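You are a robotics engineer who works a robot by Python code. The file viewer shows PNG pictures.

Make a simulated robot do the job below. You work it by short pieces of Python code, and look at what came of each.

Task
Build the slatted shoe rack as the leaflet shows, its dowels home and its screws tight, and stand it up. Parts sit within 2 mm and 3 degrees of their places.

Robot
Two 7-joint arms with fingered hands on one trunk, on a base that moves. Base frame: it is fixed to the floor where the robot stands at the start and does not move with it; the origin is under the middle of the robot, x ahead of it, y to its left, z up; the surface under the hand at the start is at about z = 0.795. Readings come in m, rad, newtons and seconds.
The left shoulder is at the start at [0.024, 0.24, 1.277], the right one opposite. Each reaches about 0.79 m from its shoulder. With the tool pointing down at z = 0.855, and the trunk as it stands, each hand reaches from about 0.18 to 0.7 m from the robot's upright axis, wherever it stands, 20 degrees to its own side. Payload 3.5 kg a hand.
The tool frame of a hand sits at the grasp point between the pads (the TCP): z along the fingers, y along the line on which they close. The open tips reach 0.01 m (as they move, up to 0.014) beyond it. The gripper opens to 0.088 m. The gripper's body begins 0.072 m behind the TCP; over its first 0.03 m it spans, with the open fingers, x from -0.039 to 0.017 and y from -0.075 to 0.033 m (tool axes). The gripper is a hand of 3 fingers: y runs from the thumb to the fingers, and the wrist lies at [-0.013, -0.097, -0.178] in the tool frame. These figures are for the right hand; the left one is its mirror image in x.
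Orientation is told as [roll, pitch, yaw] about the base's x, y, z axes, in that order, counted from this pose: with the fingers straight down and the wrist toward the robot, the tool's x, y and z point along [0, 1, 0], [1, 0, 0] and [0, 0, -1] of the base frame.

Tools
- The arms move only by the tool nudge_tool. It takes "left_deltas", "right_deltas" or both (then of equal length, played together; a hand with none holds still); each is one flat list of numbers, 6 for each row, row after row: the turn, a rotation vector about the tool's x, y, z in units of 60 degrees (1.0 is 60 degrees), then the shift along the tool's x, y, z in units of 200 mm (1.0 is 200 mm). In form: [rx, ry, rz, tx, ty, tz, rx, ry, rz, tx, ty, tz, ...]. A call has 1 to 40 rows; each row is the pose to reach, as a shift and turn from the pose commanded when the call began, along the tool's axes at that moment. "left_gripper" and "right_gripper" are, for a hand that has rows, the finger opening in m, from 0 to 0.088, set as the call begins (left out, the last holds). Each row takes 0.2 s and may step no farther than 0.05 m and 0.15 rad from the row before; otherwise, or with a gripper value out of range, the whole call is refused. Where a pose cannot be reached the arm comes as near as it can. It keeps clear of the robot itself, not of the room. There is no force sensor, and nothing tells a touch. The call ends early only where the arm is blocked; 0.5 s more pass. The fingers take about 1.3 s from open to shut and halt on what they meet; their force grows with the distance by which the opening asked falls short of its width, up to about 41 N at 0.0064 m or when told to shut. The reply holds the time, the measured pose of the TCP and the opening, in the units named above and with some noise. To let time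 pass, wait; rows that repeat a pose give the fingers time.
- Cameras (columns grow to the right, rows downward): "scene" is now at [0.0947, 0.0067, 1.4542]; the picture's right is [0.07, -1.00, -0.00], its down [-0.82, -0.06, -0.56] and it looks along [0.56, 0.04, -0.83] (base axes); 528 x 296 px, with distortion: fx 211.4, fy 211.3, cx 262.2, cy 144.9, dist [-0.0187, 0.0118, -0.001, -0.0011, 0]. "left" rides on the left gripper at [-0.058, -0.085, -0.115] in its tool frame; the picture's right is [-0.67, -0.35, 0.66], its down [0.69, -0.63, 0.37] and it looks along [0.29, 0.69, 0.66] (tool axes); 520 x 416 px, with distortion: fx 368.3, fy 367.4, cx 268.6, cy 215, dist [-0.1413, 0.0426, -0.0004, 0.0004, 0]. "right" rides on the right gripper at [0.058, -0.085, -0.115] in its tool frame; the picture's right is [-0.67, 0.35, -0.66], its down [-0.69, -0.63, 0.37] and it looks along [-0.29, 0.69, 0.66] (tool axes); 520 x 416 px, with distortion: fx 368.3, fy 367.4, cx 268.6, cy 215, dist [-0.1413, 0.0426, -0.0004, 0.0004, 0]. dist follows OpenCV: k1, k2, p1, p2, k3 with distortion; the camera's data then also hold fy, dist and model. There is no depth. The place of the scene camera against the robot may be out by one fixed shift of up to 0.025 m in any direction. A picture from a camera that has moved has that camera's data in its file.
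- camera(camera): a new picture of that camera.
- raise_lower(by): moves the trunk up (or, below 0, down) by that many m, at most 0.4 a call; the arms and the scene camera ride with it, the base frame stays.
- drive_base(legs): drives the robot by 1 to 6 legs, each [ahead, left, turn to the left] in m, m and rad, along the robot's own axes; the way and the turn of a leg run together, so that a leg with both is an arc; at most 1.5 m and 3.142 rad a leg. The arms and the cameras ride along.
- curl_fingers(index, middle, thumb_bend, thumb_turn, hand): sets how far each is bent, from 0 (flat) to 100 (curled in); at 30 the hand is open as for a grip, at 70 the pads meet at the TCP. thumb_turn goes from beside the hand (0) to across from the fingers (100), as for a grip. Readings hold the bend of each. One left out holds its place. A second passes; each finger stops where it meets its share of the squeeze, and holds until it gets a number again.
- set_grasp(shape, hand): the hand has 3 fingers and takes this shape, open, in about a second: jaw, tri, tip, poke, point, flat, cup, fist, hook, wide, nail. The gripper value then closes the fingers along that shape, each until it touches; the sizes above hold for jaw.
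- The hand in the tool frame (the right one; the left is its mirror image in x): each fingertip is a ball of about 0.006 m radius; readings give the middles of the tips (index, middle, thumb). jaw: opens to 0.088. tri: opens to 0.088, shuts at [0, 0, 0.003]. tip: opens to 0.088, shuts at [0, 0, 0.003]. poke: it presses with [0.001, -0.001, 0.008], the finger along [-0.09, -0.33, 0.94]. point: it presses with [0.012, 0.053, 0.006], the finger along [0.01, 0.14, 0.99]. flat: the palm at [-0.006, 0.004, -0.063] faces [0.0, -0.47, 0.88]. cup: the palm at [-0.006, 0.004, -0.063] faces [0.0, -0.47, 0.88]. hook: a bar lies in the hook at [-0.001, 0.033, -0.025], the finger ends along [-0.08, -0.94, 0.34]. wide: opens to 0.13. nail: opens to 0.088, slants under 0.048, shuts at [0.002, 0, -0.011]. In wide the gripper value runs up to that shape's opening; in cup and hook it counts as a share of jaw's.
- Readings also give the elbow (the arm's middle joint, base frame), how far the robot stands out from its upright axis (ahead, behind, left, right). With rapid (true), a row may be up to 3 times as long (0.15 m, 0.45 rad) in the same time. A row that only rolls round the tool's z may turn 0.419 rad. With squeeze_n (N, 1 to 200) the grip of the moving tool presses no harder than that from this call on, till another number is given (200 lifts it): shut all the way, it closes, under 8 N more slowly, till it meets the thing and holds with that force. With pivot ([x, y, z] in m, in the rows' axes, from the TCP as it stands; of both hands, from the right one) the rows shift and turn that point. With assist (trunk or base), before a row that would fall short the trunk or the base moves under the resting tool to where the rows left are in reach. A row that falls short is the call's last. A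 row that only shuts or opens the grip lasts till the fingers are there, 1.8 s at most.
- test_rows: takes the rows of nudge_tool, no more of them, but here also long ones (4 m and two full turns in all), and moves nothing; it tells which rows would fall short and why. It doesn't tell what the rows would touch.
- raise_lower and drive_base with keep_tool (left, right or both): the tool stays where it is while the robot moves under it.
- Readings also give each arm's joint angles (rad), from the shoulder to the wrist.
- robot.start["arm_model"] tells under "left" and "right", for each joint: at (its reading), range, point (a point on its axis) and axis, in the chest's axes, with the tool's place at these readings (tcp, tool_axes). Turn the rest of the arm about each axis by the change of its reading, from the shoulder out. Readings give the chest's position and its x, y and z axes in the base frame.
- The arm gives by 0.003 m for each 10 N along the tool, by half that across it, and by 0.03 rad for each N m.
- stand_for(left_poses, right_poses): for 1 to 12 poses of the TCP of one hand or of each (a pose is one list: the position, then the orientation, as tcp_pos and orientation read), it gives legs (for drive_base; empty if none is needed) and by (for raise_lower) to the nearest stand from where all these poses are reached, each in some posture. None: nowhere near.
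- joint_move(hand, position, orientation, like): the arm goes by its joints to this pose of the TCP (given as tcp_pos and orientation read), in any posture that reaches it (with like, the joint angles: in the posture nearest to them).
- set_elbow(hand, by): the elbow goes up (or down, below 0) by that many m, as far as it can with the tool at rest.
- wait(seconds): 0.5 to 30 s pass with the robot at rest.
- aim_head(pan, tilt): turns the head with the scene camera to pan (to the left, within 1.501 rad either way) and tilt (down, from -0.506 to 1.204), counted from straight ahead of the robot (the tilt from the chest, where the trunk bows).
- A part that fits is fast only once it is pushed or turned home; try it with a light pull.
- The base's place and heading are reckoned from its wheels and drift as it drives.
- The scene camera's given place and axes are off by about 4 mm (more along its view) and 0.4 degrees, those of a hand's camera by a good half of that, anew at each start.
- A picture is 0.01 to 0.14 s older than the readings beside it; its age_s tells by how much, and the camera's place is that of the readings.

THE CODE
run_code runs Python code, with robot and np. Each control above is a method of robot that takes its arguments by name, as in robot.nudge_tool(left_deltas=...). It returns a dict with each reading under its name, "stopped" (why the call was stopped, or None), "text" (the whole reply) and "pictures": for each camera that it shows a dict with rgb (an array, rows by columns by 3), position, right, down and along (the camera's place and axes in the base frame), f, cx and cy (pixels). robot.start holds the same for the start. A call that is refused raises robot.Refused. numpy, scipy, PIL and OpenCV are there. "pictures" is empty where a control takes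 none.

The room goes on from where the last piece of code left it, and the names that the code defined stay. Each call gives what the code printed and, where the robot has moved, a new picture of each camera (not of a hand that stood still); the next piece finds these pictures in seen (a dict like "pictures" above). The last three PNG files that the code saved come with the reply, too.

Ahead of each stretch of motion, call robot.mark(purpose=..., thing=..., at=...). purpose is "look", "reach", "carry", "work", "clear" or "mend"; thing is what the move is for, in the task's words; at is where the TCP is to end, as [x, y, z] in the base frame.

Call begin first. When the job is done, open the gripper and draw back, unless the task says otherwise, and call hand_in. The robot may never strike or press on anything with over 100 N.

Request:
begin()

```text
The code runs in /workdir/runs/start0.
clock: 0.0
left_tcp_pos: [0.3688, 0.1681, 1.0225]
left_orientation: [-0.001, 0.0, 0.002]
left_grip_width: 0.0874
left_shape: jaw
left_bend: [30.0, 30.0, 30.0, 97.0]
left_fingertips: [[-0.0054, 0.0489, 0.002], [0.0087, 0.0495, 0.0029], [0.0007, -0.0504, 0.0003]]
left_joint angles: [0.258, 0.314, -0.335, 2.407, 1.058, -2.466, 1.494]
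left_elbow: [0.1193, 0.3188, 1.0019]
right_tcp_pos: [0.4296, -0.1446, 1.0347]
right_orientation: [0.0, 0.001, 0.001]
right_grip_width: 0.0874
right_shape: jaw
right_bend: [30.0, 30.0, 30.0, 97.0]
right_fingertips: [[0.0049, 0.0487, 0.0021], [-0.0094, 0.0497, 0.004], [-0.0001, -0.0498, 0.0011]]
right_joint angles: [0.361, -0.091, -0.129, 2.183, 0.71, -2.381, 1.03]
right_elbow: [0.1415, -0.2027, 1.002]
trunk travel left (down, up): [-0.352, 0.103]
robot x, y, heading: [0.0009, 0.0002, 0.001]
stands out: [0.493, 0.23, 0.386, 0.303]
chest position: [-0.0193, 0.0008, 1.2766]
chest axes: [[0.9995, 0.0, -0.0312], [0.0, 1.0, -0.0004], [0.0312, 0.0004, 0.9995]]
head pan, tilt: [0.07, 0.942]
at 0 s; pictures: scene, right, left
```

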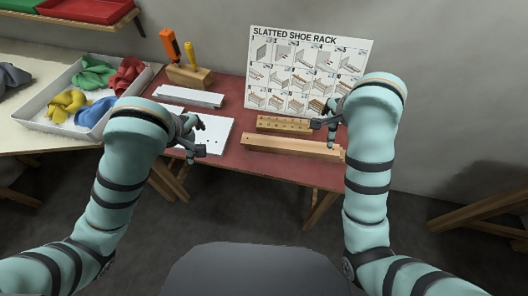

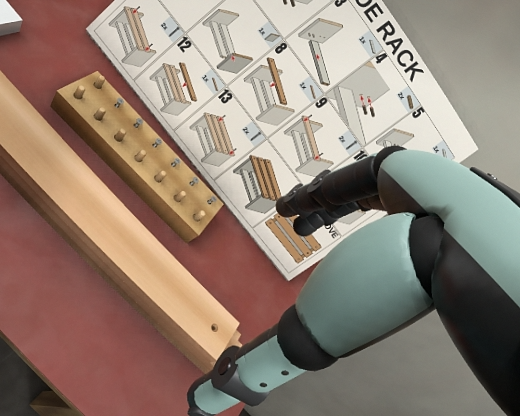

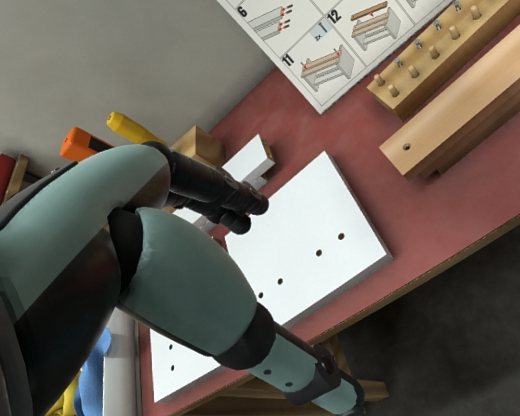

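```python
import cv2, json, os
from PIL import Image
print(robot.start.keys())
for k,v in robot.start.items():
    if k not in('pictures','text'): print(k, v)
for k,p in robot.start['pictures'].items():
    print(k, {a:(b if a!='rgb' else b.shape) for a,b in p.items()})
def save(p, name, scale=3, crop=None):
    im = p['rgb'] if isinstance(p,dict) else p
    if crop: im = im[crop[1]:crop[3], crop[0]:crop[2]]
    im = cv2.resize(np.ascontiguousarray(im), None, fx=scale, fy=scale, interpolation=cv2.INTER_CUBIC)
    Image.fromarray(im).save(name)
P=robot.start['pictures']
save(P['scene'],'a.png',5,(120,10,400,200))
save(P['right'],'b.png',3)
save(P['left'],'c.png',3)
print(os.getcwd(), os.listdir('.'))
```

```text
dict_keys(['stopped', 'text', 'clock', 'left_tcp_pos', 'left_orientation', 'left_grip_width', 'left_shape', 'left_bend', 'left_fingertips', 'left_joint angles', 'left_elbow', 'right_tcp_pos', 'right_orientation', 'right_grip_width', 'right_shape', 'right_bend', 'right_fingertips', 'right_joint angles', 'right_elbow', 'trunk travel left (down, up)', 'robot x, y, heading', 'stands out', 'chest position', 'chest axes', 'head pan, tilt', 'pictures', 'arm_model'])
stopped None
clock 0.0
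left_tcp_pos [0.3688, 0.1681, 1.0225]
left_orientation [-0.001, 0.0, 0.002]
left_grip_width 0.0874
left_shape jaw
left_bend [30.0, 30.0, 30.0, 97.0]
left_fingertips [[-0.0054, 0.0489, 0.002], [0.0087, 0.0495, 0.0029], [0.0007, -0.0504, 0.0003]]
left_joint angles [0.258, 0.314, -0.335, 2.407, 1.058, -2.466, 1.494]
left_elbow [0.1193, 0.3188, 1.0019]
right_tcp_pos [0.4296, -0.1446, 1.0347]
right_orientation [0.0, 0.001, 0.001]
right_grip_width 0.0874
right_shape jaw
right_bend [30.0, 30.0, 30.0, 97.0]
right_fingertips [[0.0049, 0.0487, 0.0021], [-0.0094, 0.0497, 0.004], [-0.0001, -0.0498, 0.0011]]
right_joint angles [0.361, -0.091, -0.129, 2.183, 0.71, -2.381, 1.03]
right_elbow [0.1415, -0.2027, 1.002]
trunk travel left (down, up) [-0.352, 0.103]
robot x, y, heading [0.0009, 0.0002, 0.001]
stands out [0.493, 0.23, 0.386, 0.303]
chest position [-0.0193, 0.0008, 1.2766]
chest axes [[0.9995, 0.0, -0.0312], [0.0, 1.0, -0.0004], [0.0312, 0.0004, 0.9995]]
head pan, tilt [0.07, 0.942]
arm_model {'left': {'at': [0.25796, 0.31451, -0.33563, 2.40751, 1.05819, -2.46702, 1.494], 'range': [[-1.15192, 2.96706], [-0.40143, 2.56563], [-2.56563, 2.56563], [0.03491, 2.51327], [-2.86234, 2.86234], [-2.86234, 2.86234], [-3.00197, 3.00197]], 'point': [[0.0381, 0.1725, 0.0012], [0.0432, 0.2397, 0.0019], [0.0664, 0.2668, -0.0811], [0.1468, 0.319, -0.2711], [0.21, 0.2726, -0.2157], [0.292, 0.1792, -0.0662], [0.3264, 0.1793, -0.1091]], 'axis': [[0.0004, -0.9552, -0.2959], [0.9665, -0.0755, 0.2451], [-0.2565, -0.2999, 0.9188], [-0.3143, -0.8731, -0.3727], [-0.4219, 0.4802, -0.769], [-0.9863, -0.0668, -0.151], [-0.6265, -0.0006, 0.7795]], 'slides': [False, False, False, False, False, False, False], 'tcp': [0.3944, 0.1667, -0.2409], 'tool_axes': [[-0.0004, 1.0, 0.0005], [0.9995, 0.0004, 0.0312], [0.0312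, 0.0005, -0.9995]]}, 'right': {'at': [0.36041, -0.08988, -0.12933, 2.18376, 0.71017, -2.38011, 1.02922], 'range': [[-1.15192, 2.96706], [-0.40143, 2.56563], [-2.56563, 2.56563], [0.03491, 2.51327], [-2.86234, 2.86234], [-2.86234, 2.86234], [-3.00197, 3.00197]], 'point': [[0.0381, -0.1735, 0.0011], [0.0451, -0.2405, 0.0023], [0.0747, -0.2308, -0.0825], [0.1701, -0.2014, -0.2704], [0.2438, -0.1834, -0.2117], [0.3519, -0.1588, -0.052], [0.3863, -0.1588, -0.0949]], 'axis': [[-0.0004, -0.9554, 0.2952], [-0.9352, -0.1041, -0.3383], [0.3276, 0.1077, -0.9387], [0.2537, -0.967, -0.0224], [0.5559, 0.1268, 0.8215], [0.8915, -0.4468, 0.0745], [0.6261, -0.0002, -0.7797]], 'slides': [False, False, False, False, False, False, False], 'tcp': [0.4542, -0.1461, -0.2268], 'tool_axes': [[0.0005, 1.0, 0.0001], [0.9995, -0.0005, 0.0308], [0.0308, 0.0001, -0.9995]]}}
scene {'position': array([0.0947, 0.0067, 1.4542]), 'right': array([ 0.0698, -0.9976, -0.0018]), 'down': array([-0.8249, -0.0567, -0.5624]), 'along': array([ 0.5609,  0.0407, -0.8269]), 'f': 211.4, 'cx': 262.2, 'cy': 144.9, 'fy': 211.3, 'dist': array([-0.0187,  0.0118, -0.001 , -0.0011,  0.    ]), 'model': 'radial', 'age_s': 0.039, 'rgb': (296, 528, 3)}
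right {'position': array([ 0.3433, -0.0877,  1.1475]), 'right': array([ 0.35  , -0.669 ,  0.6556]), 'down': array([-0.6311, -0.6857, -0.3627]), 'along': array([ 0.6922, -0.2868, -0.6622]), 'f': 368.3, 'cx': 268.6, 'cy': 215.0, 'fy': 367.4, 'dist': array([-0.1413,  0.0426, -0.0004,  0.0004,  0.    ]), 'model': 'radial', 'age_s': 0.043, 'rgb': (416, 520, 3)}
left {'position': array([0.2817, 0.1092, 1.1365]), 'right': array([-0.3476, -0.6695, -0.6564]), 'down': array([-0.6299,  0.6853, -0.3654]), 'along': array([ 0.6945,  0.2864, -0.66  ]), 'f': 368.3, 'cx': 268.6, 'cy': 215.0, 'fy': 367.4, 'dist': array([-0.1413,  0.0426, -0.0004,  0.0004,  0.    ]), 'model': 'radial', 'age_s': 0.045, 'rgb': (416, 520, 3)}
/workdir/runs/start0 ['now.json', '.link', '.new', 'a.png', '.mark', 'c.png', '.shown', 'printed.txt', 'pics', 'b.png']
at 0 s; pictures: a.png, b.png, c.png
```

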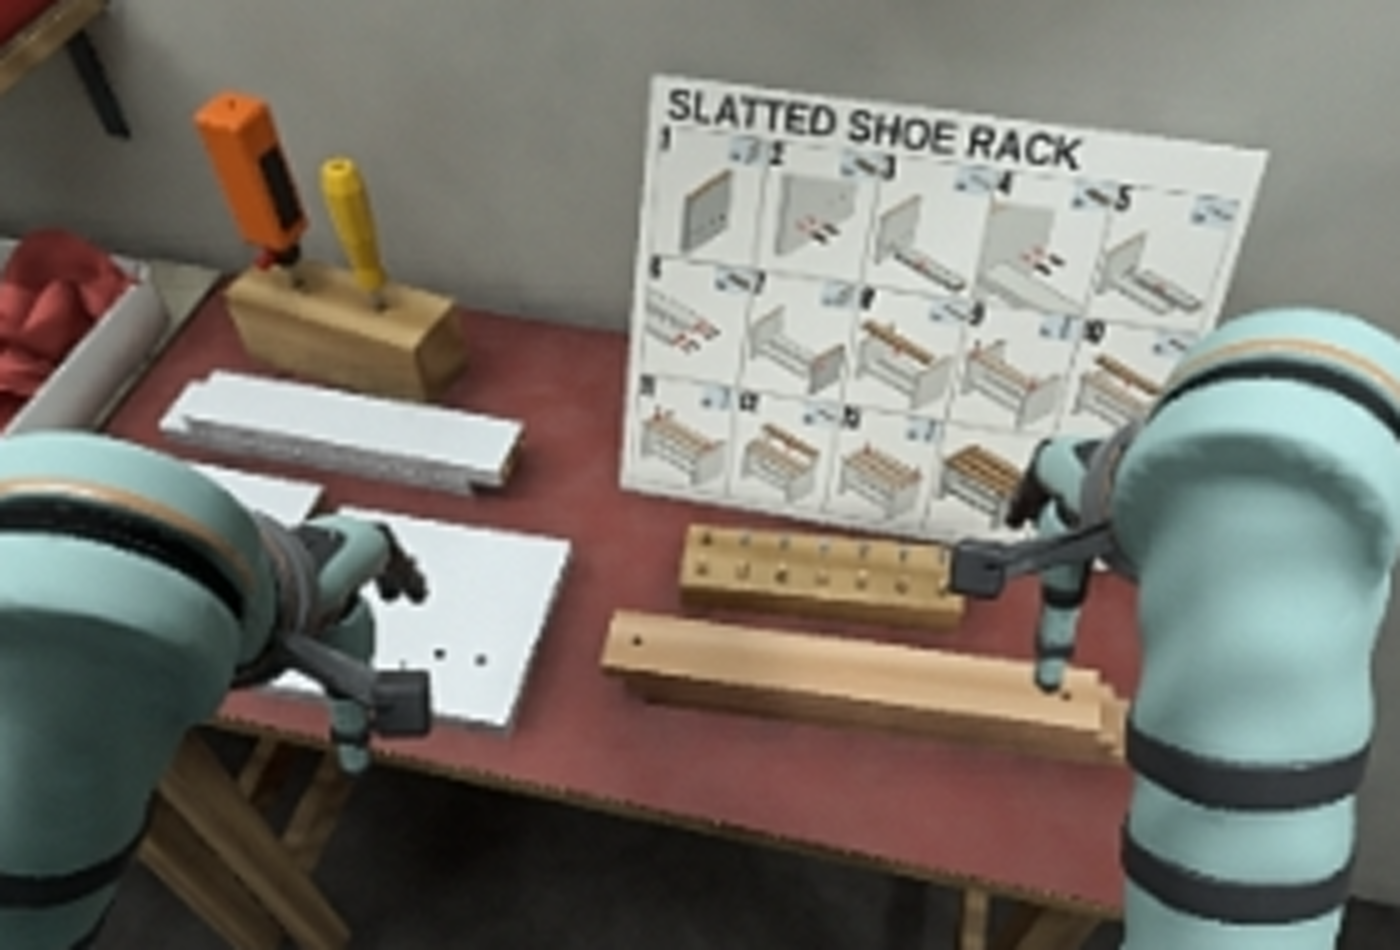

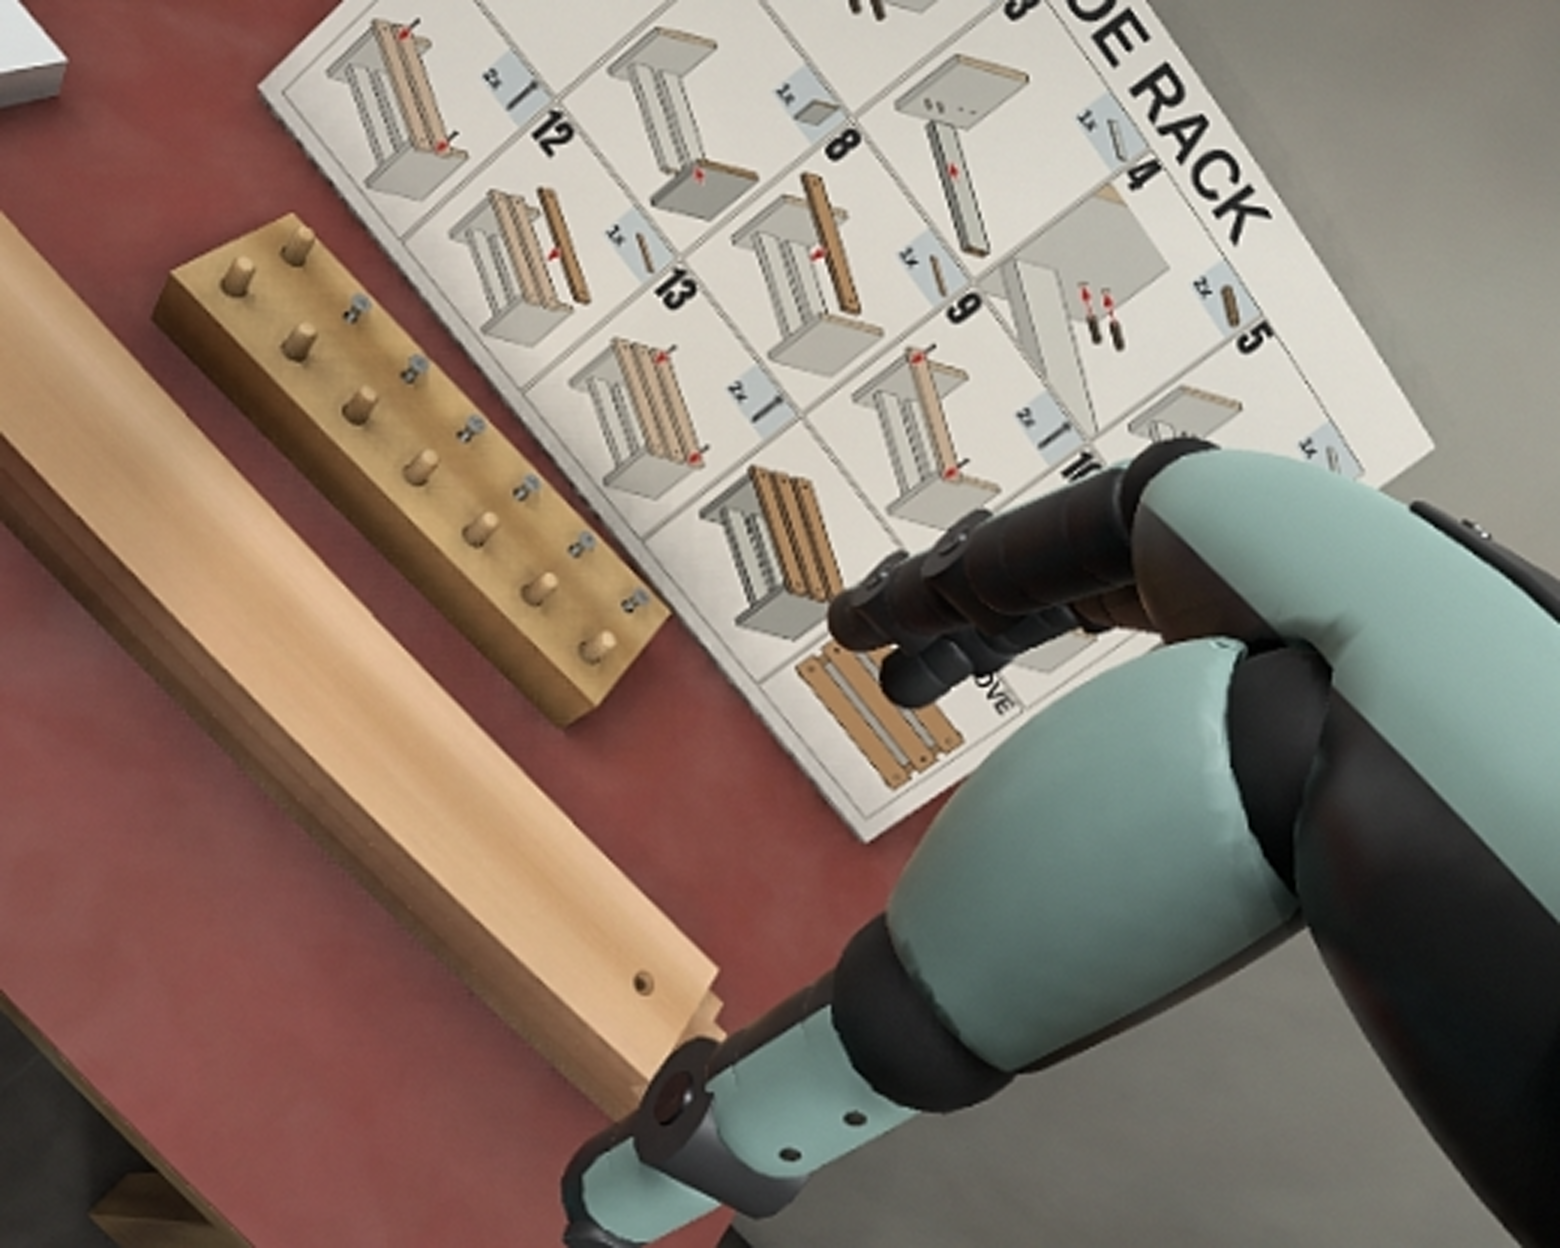

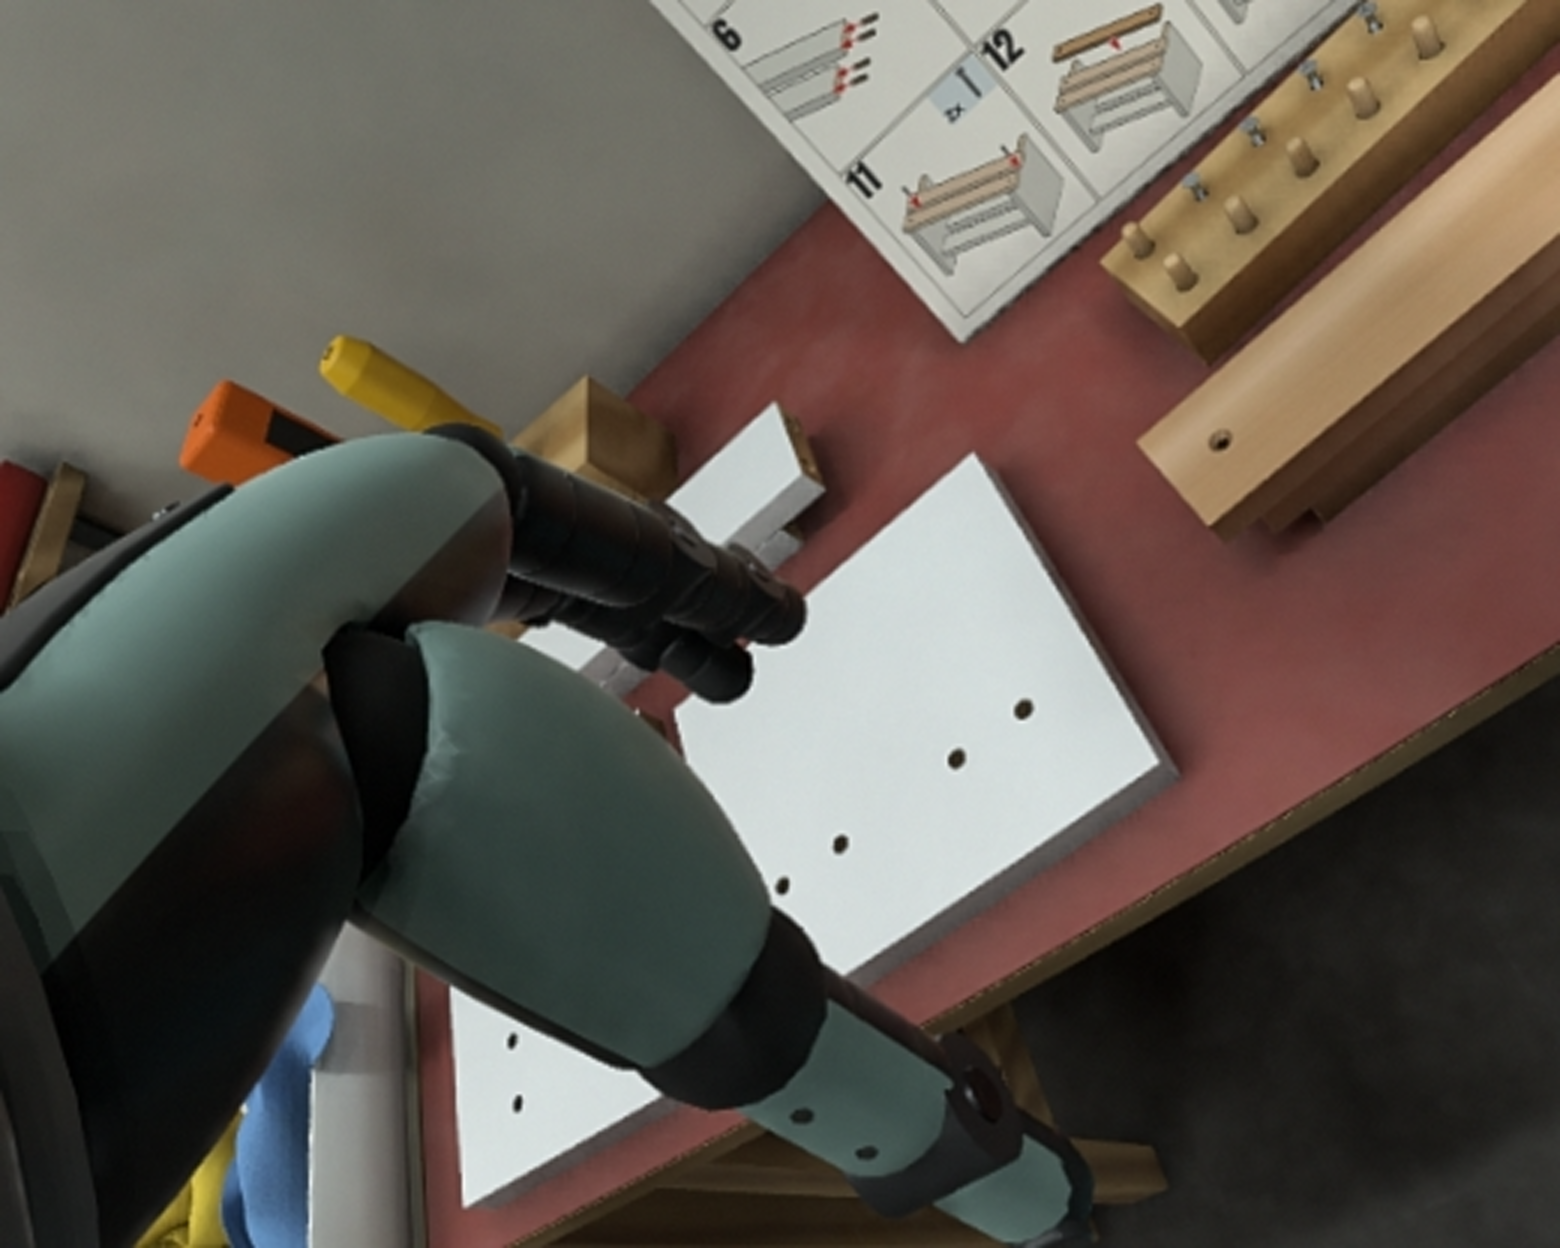

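```python
import time, datetime
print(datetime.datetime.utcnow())
from scipy.spatial.transform import Rotation as Rot
def Kmat(p): return np.array([[p['f'],0,p['cx']],[0,p.get('fy',p['f']),p['cy']],[0,0,1.]])
def Rcam(p):
    M=np.stack([p['right'],p['down'],p['along']],1); U,_,Vt=np.linalg.svd(M); return U@Vt
def ray(p,uv):
    uv=np.asarray(uv,float).reshape(-1,1,2)
    n=cv2.undistortPointsIter(uv,Kmat(p),np.asarray(p['dist'],float),None,None,(cv2.TERM_CRITERIA_COUNT|cv2.TERM_CRITERIA_EPS,50,1e-10)).reshape(-1,2)
    d=np.c_[n,np.ones(len(n))]@Rcam(p).T
    return d/np.linalg.norm(d,axis=1,keepdims=True)
def proj(p,X):
    X=np.asarray(X,float).reshape(-1,3)
    c=(X-p['position'])@Rcam(p)
    x=c[:,0]/c[:,2]; y=c[:,1]/c[:,2]; k1,k2,p1,p2,k3=p['dist']; r2=x*x+y*y
    f=1+k1*r2+k2*r2*r2+k3*r2**3
    xd=x*f+2*p1*x*y+p2*(r2+2*x*x); yd=y*f+p1*(r2+2*y*y)+2*p2*x*y
    return np.c_[p['f']*xd+p['cx'],p.get('fy',p['f'])*yd+p['cy']]
def onz(p,uv,z):
    d=ray(p,uv); t=(z-p['position'][2])/d[:,2]; return p['position']+d*t[:,None]
def tri(obs):
    A=np.zeros((3,3)); b=np.zeros(3); ds=[]
    for p,uv in obs:
        d=ray(p,uv)[0]; M=np.eye(3)-np.outer(d,d); A+=M; b+=M@p['position']; ds.append((p,M))
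    X=np.linalg.solve(A,b)
    return X,[round(float(np.linalg.norm(M@(X-p['position']))),4) for p,M in ds]
def snap(cam,n=6):
    ps=[robot.camera(camera=cam)['pictures'][cam] for _ in range(n)]
    p=dict(ps[-1]); p['rgb']=np.clip(np.mean([q['rgb'].astype(float) for q in ps],0)+.5,0,255).astype(np.uint8)
    for k in('position','right','down','along'): p[k]=np.mean([q[k] for q in ps],0)
    return p
def warp(p,O,U,V,w,h,res):
    # plane picture: O + U*x + V*y
    xs=np.arange(int(w/res))*res; ys=np.arange(int(h/res))*res
    X=np.asarray(O)[None,None]+xs[None,:,None]*np.asarray(U)+ys[:,None,None]*np.asarray(V)
    uv=proj(p,X.reshape(-1,3)).reshape(len(ys),len(xs),2).astype(np.float32)
    c=(X-p['position'])@Rcam(p); bad=(c[...,2]<=0.01)|((c[...,0]**2+c[...,1]**2)>4*c[...,2]**2)
    uv[bad]=-10
    return cv2.remap(p['rgb'],uv[...,0],uv[...,1],cv2.INTER_CUBIC)
np.set_printoptions(precision=4,suppress=True,linewidth=160)
S0=snap('scene');R0=snap('right');L0=snap('left')
print(robot.camera(camera='scene')['clock'])
# leaflet corners
BL=tri([(R0,(259/3-.33,88/3-.33)),(L0,(962/3-.33,343/3-.33))]); print(BL)
print(tri([(R0,(259/3-.33,88/3-.33)),(S0,(120+620/5-.4,10+487/5-.4))]))
TR=tri([(R0,(1434/3-.33,446/3-.33)),(S0,(120+1268/5-.4,10+152/5-.4))]); print(TR)
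print(onz(R0,(866/3-.33,843/3-.33),BL[0][2]))
```

```text
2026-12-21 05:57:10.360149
Traceback (most recent call last):
  File "code2", line 43, in <module>
    print(robot.camera(camera='scene')['clock'])
          ~~~~~~~~~~~~~~~~~~~~~~~~~~~~^^^^^^^^^
KeyError: 'clock'
at 0 s; pictures: none, as the robot has not moved
```

```python
r=robot.camera(camera='scene'); print({k:v for k,v in r.items() if k!='pictures'})
BL=tri([(R0,(259/3-.33,88/3-.33)),(L0,(962/3-.33,343/3-.33))]); print(BL)
print(tri([(R0,(259/3-.33,88/3-.33)),(S0,(120+620/5-.4,10+487/5-.4))]))
TR=tri([(R0,(1434/3-.33,446/3-.33)),(S0,(120+1268/5-.4,10+152/5-.4))]); print(TR)
BR=onz(R0,(866/3-.33,843/3-.33),BL[0][2])[0]; print(BR)
U=BR-BL[0]; W=np.linalg.norm(U); U/=W
V=BR-TR[0]; H=np.linalg.norm(V); V/=H; print(W,H,U,V,U@V)
O=BL[0]-V*H
Image.fromarray(warp(R0,O,U,V,W,H,0.00025)).save('a.png')
Image.fromarray(warp(S0,O,U,V,W,H,0.00025)).save('b.png')
```

```text
{'stopped': None, 'text': 'taken', 'taken': ''}
(array([0.7221, 0.1091, 0.7854]), [0.001, 0.001])
(array([0.803 , 0.1481, 0.7144]), [0.0058, 0.0058])
(array([ 0.8182, -0.3338,  1.0569]), [0.0109, 0.0109])
[ 0.656  -0.321   0.7854]
0.4351952864463392 0.3165129162440054 [-0.1519 -0.9884  0.    ] [-0.5127  0.0402 -0.8577] 0.038112222656537874
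at 0 s; pictures: a.png, b.png
```

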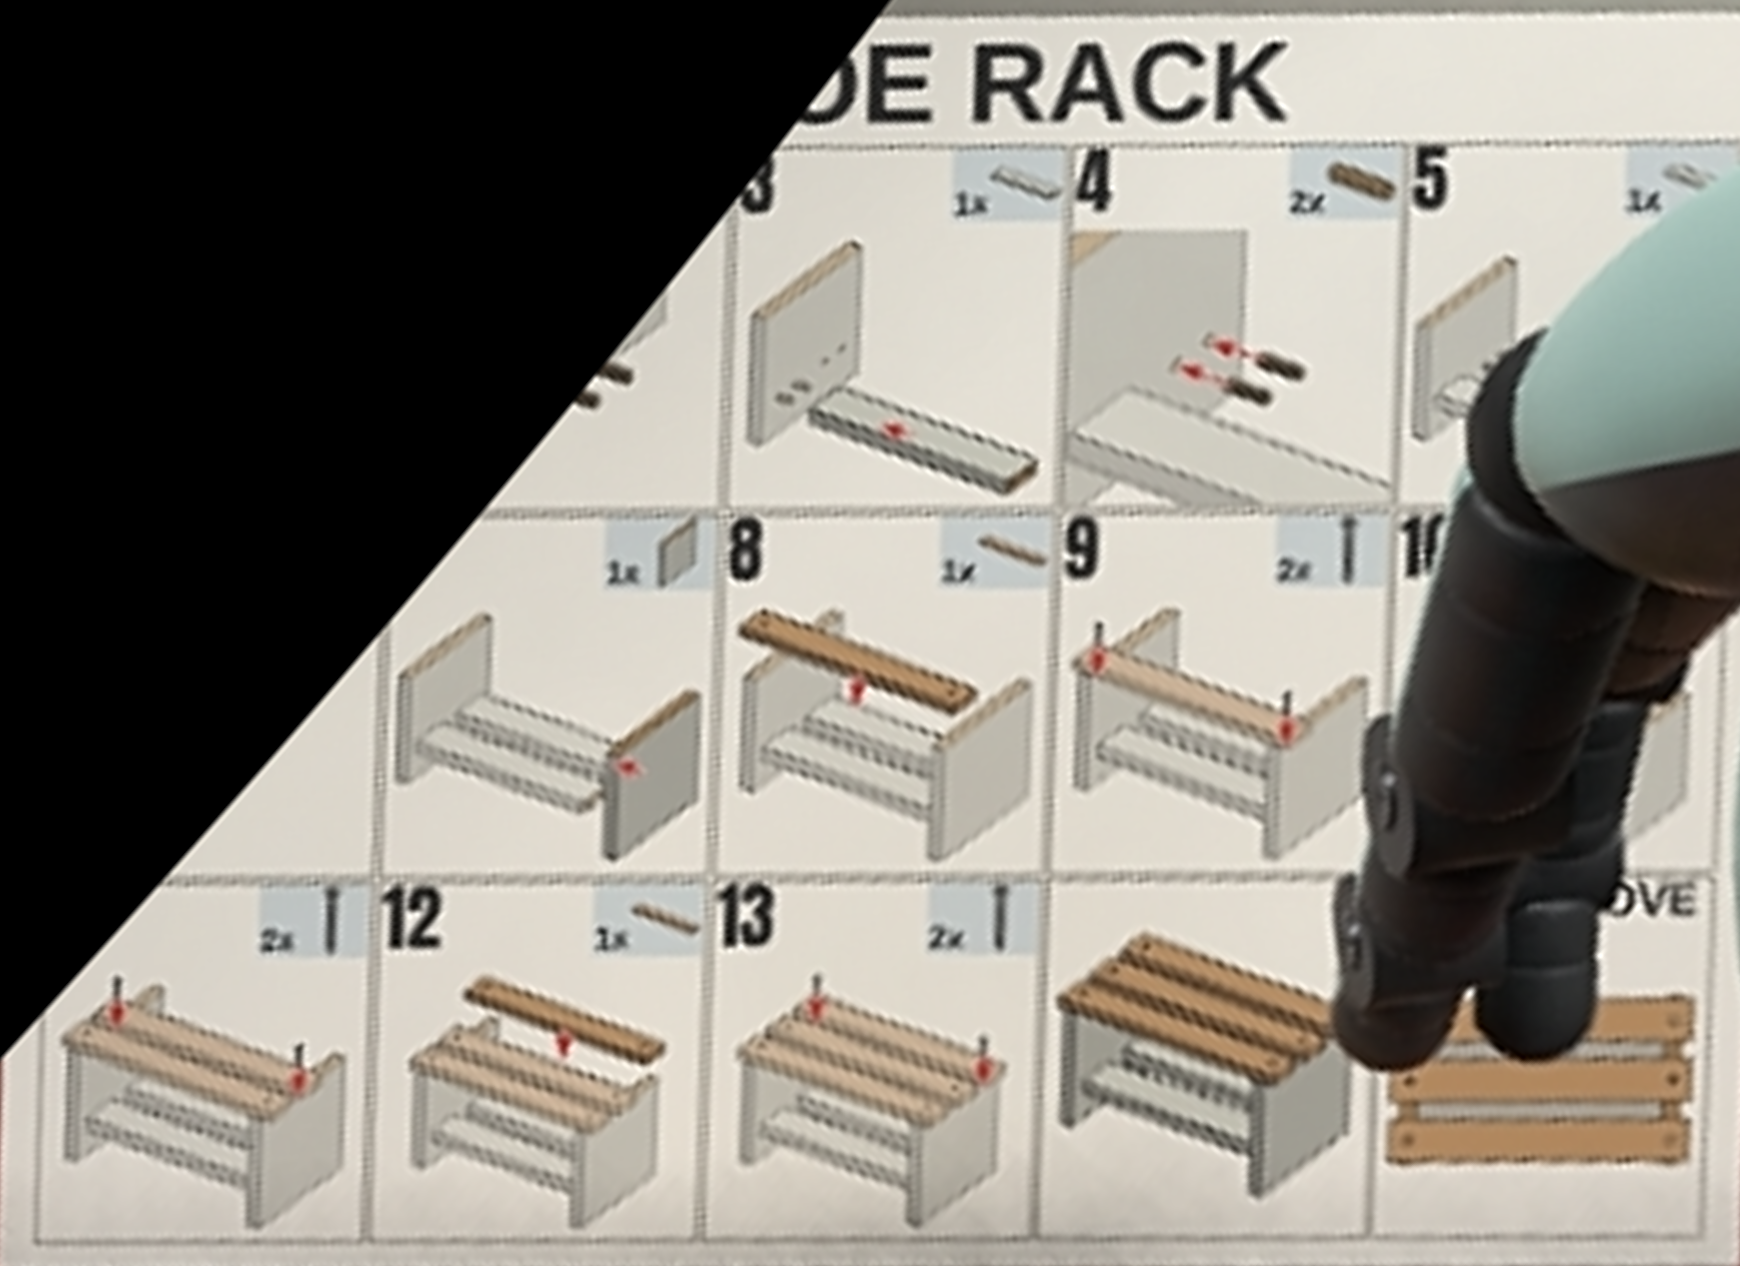

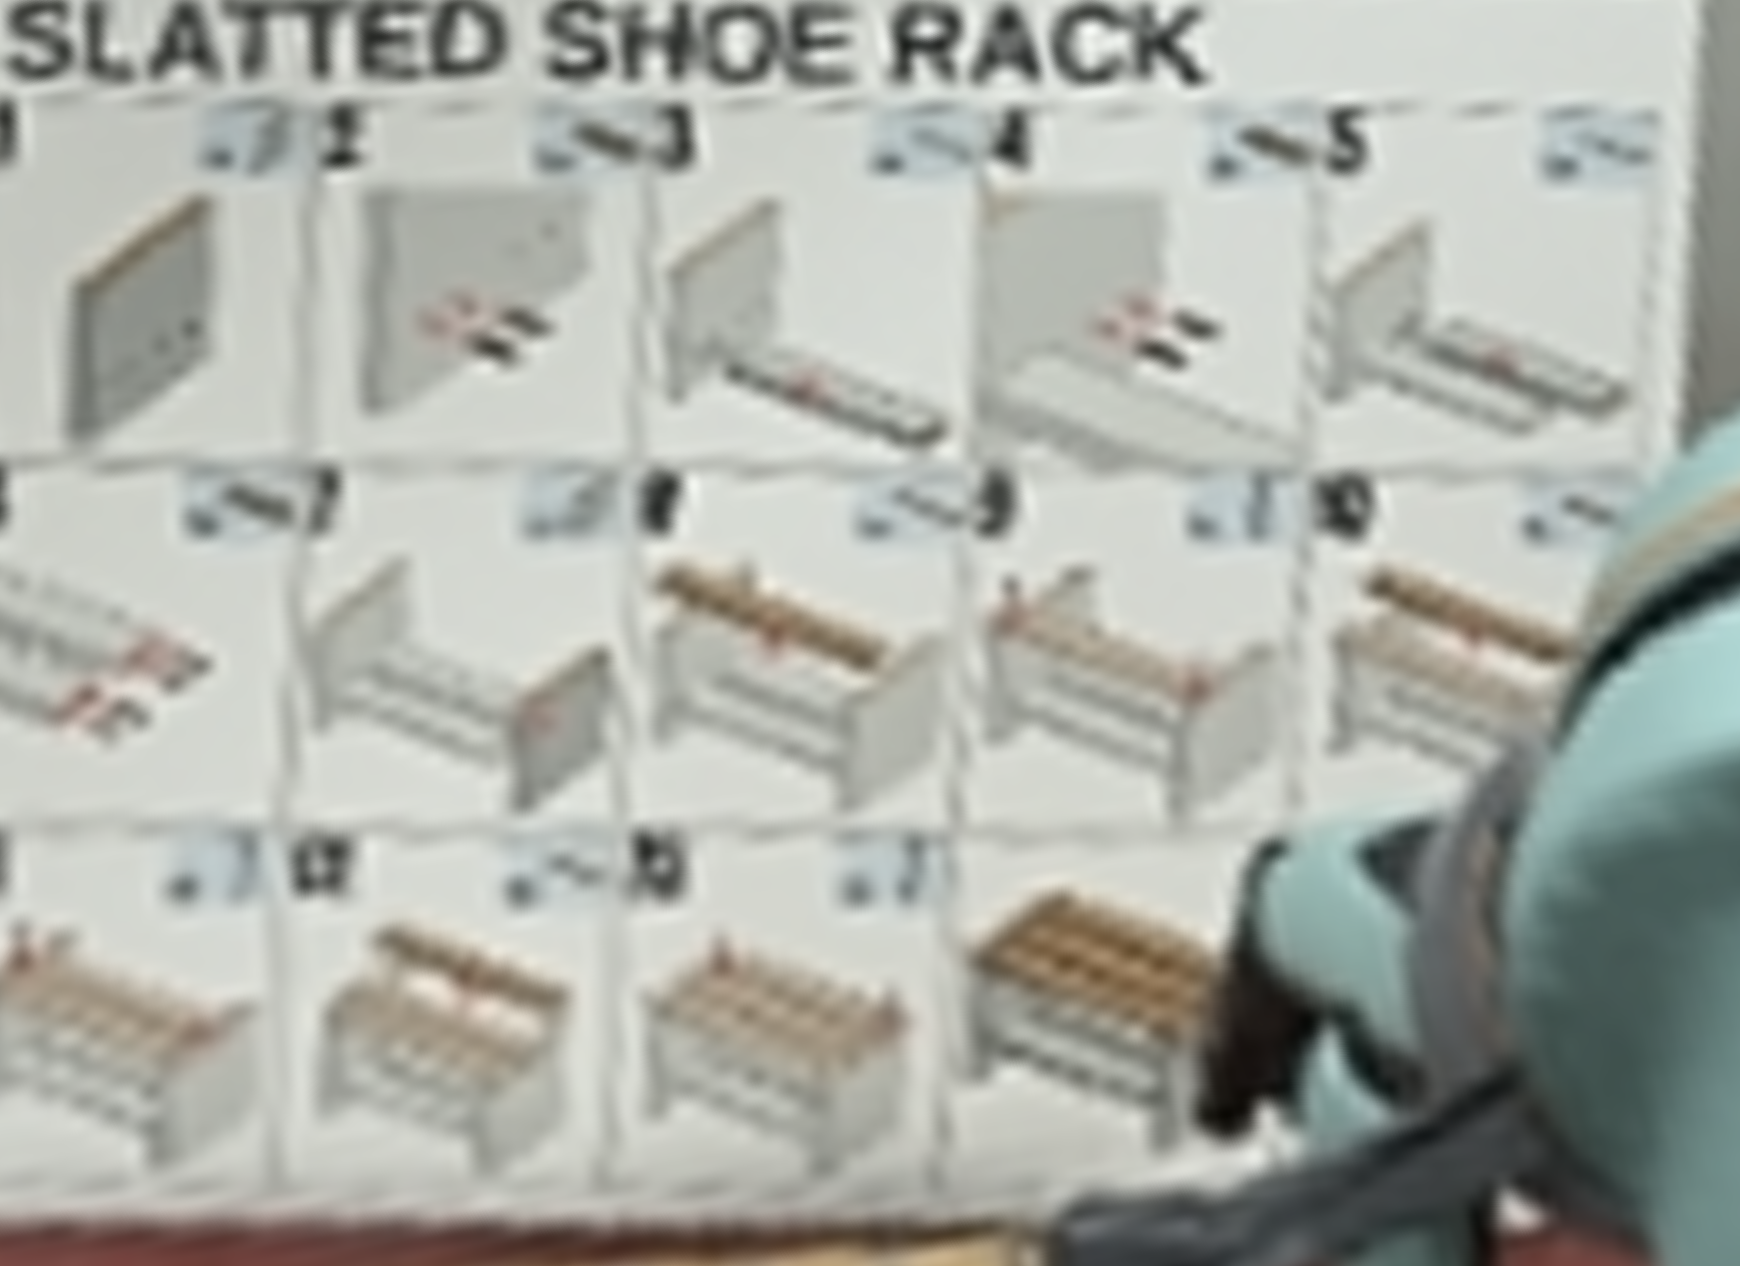

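```python
from PIL import ImageDraw
def top(p,z,x0,x1,y0,y1,res=0.0005,grid=0.05):
    im=warp(p,[x1,y1,z],[0,-1,0],[-1,0,0],y1-y0,x1-x0,res)
    I=Image.fromarray(im); d=ImageDraw.Draw(I)
    if grid:
        for x in np.arange(np.ceil(x0/grid)*grid,x1,grid):
            v=(x1-x)/res; d.line([(0,v),(12,v)],fill=(0,255,255)); d.text((14,v-5),'%.3f'%x,fill=(0,255,255))
            for y in np.arange(np.ceil(y0/grid)*grid,y1,grid):
                u=(y1-y)/res; d.line([(u-3,v),(u+3,v)],fill=(0,255,255)); d.line([(u,v-3),(u,v+3)],fill=(0,255,255))
        for y in np.arange(np.ceil(y0/grid)*grid,y1,grid):
            u=(y1-y)/res; d.line([(u,0),(u,12)],fill=(0,255,255)); d.text((u-12,14),'%.3f'%y,fill=(0,255,255))
    return I
def px(u,v,s=3,o=(0,0)): return (o[0]+(u+.5)/s-.5,o[1]+(v+.5)/s-.5)
for n,a,b in [('holder TL front',(173,273),(1188,330)),('holder back',(292,212),(1101,262)),('holder front bot',(153,316),(1205,362)),('dowel0 top',(243,263),(1175,259)),('dowel1',(305,329),(1236,202)),('dowel2',(366,393),(1296,145)),('dowel4',(488,518),(1423,23)),('dowelb',(302,232),(1131,228)),('panel corner',(66,62),(975,452))]:
    print(n,tri([(R0,px(*a)),(L0,px(*b))]))
top(S0,0.795,0.25,1.0,-0.7,0.7,0.0008).save('a.png')
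top(L0,0.81,0.3,0.9,-0.2,0.6,0.0005).save('b.png')
top(R0,0.83,0.3,0.8,-0.5,0.3,0.0005).save('c.png')
```

```text
holder TL front (array([0.5982, 0.0456, 0.8094]), [0.0009, 0.0009])
holder back (array([0.6593, 0.0441, 0.8114]), [0.0005, 0.0005])
holder front bot (array([0.5996, 0.0465, 0.7844]), [0.0015, 0.0015])
dowel0 top (array([0.6102, 0.0303, 0.8278]), [0.0005, 0.0005])
dowel1 (array([ 0.6091, -0.0003,  0.8271]), [0.0003, 0.0003])
dowel2 (array([ 0.6086, -0.0304,  0.8261]), [0.0002, 0.0002])
dowel4 (array([ 0.6057, -0.0918,  0.8266]), [0.0002, 0.0002])
dowelb (array([0.6406, 0.0296, 0.828 ]), [0.0009, 0.0009])
panel corner (array([0.6427, 0.1387, 0.8006]), [0.0016, 0.0016])
at 0 s; pictures: a.png, b.png, c.png
```

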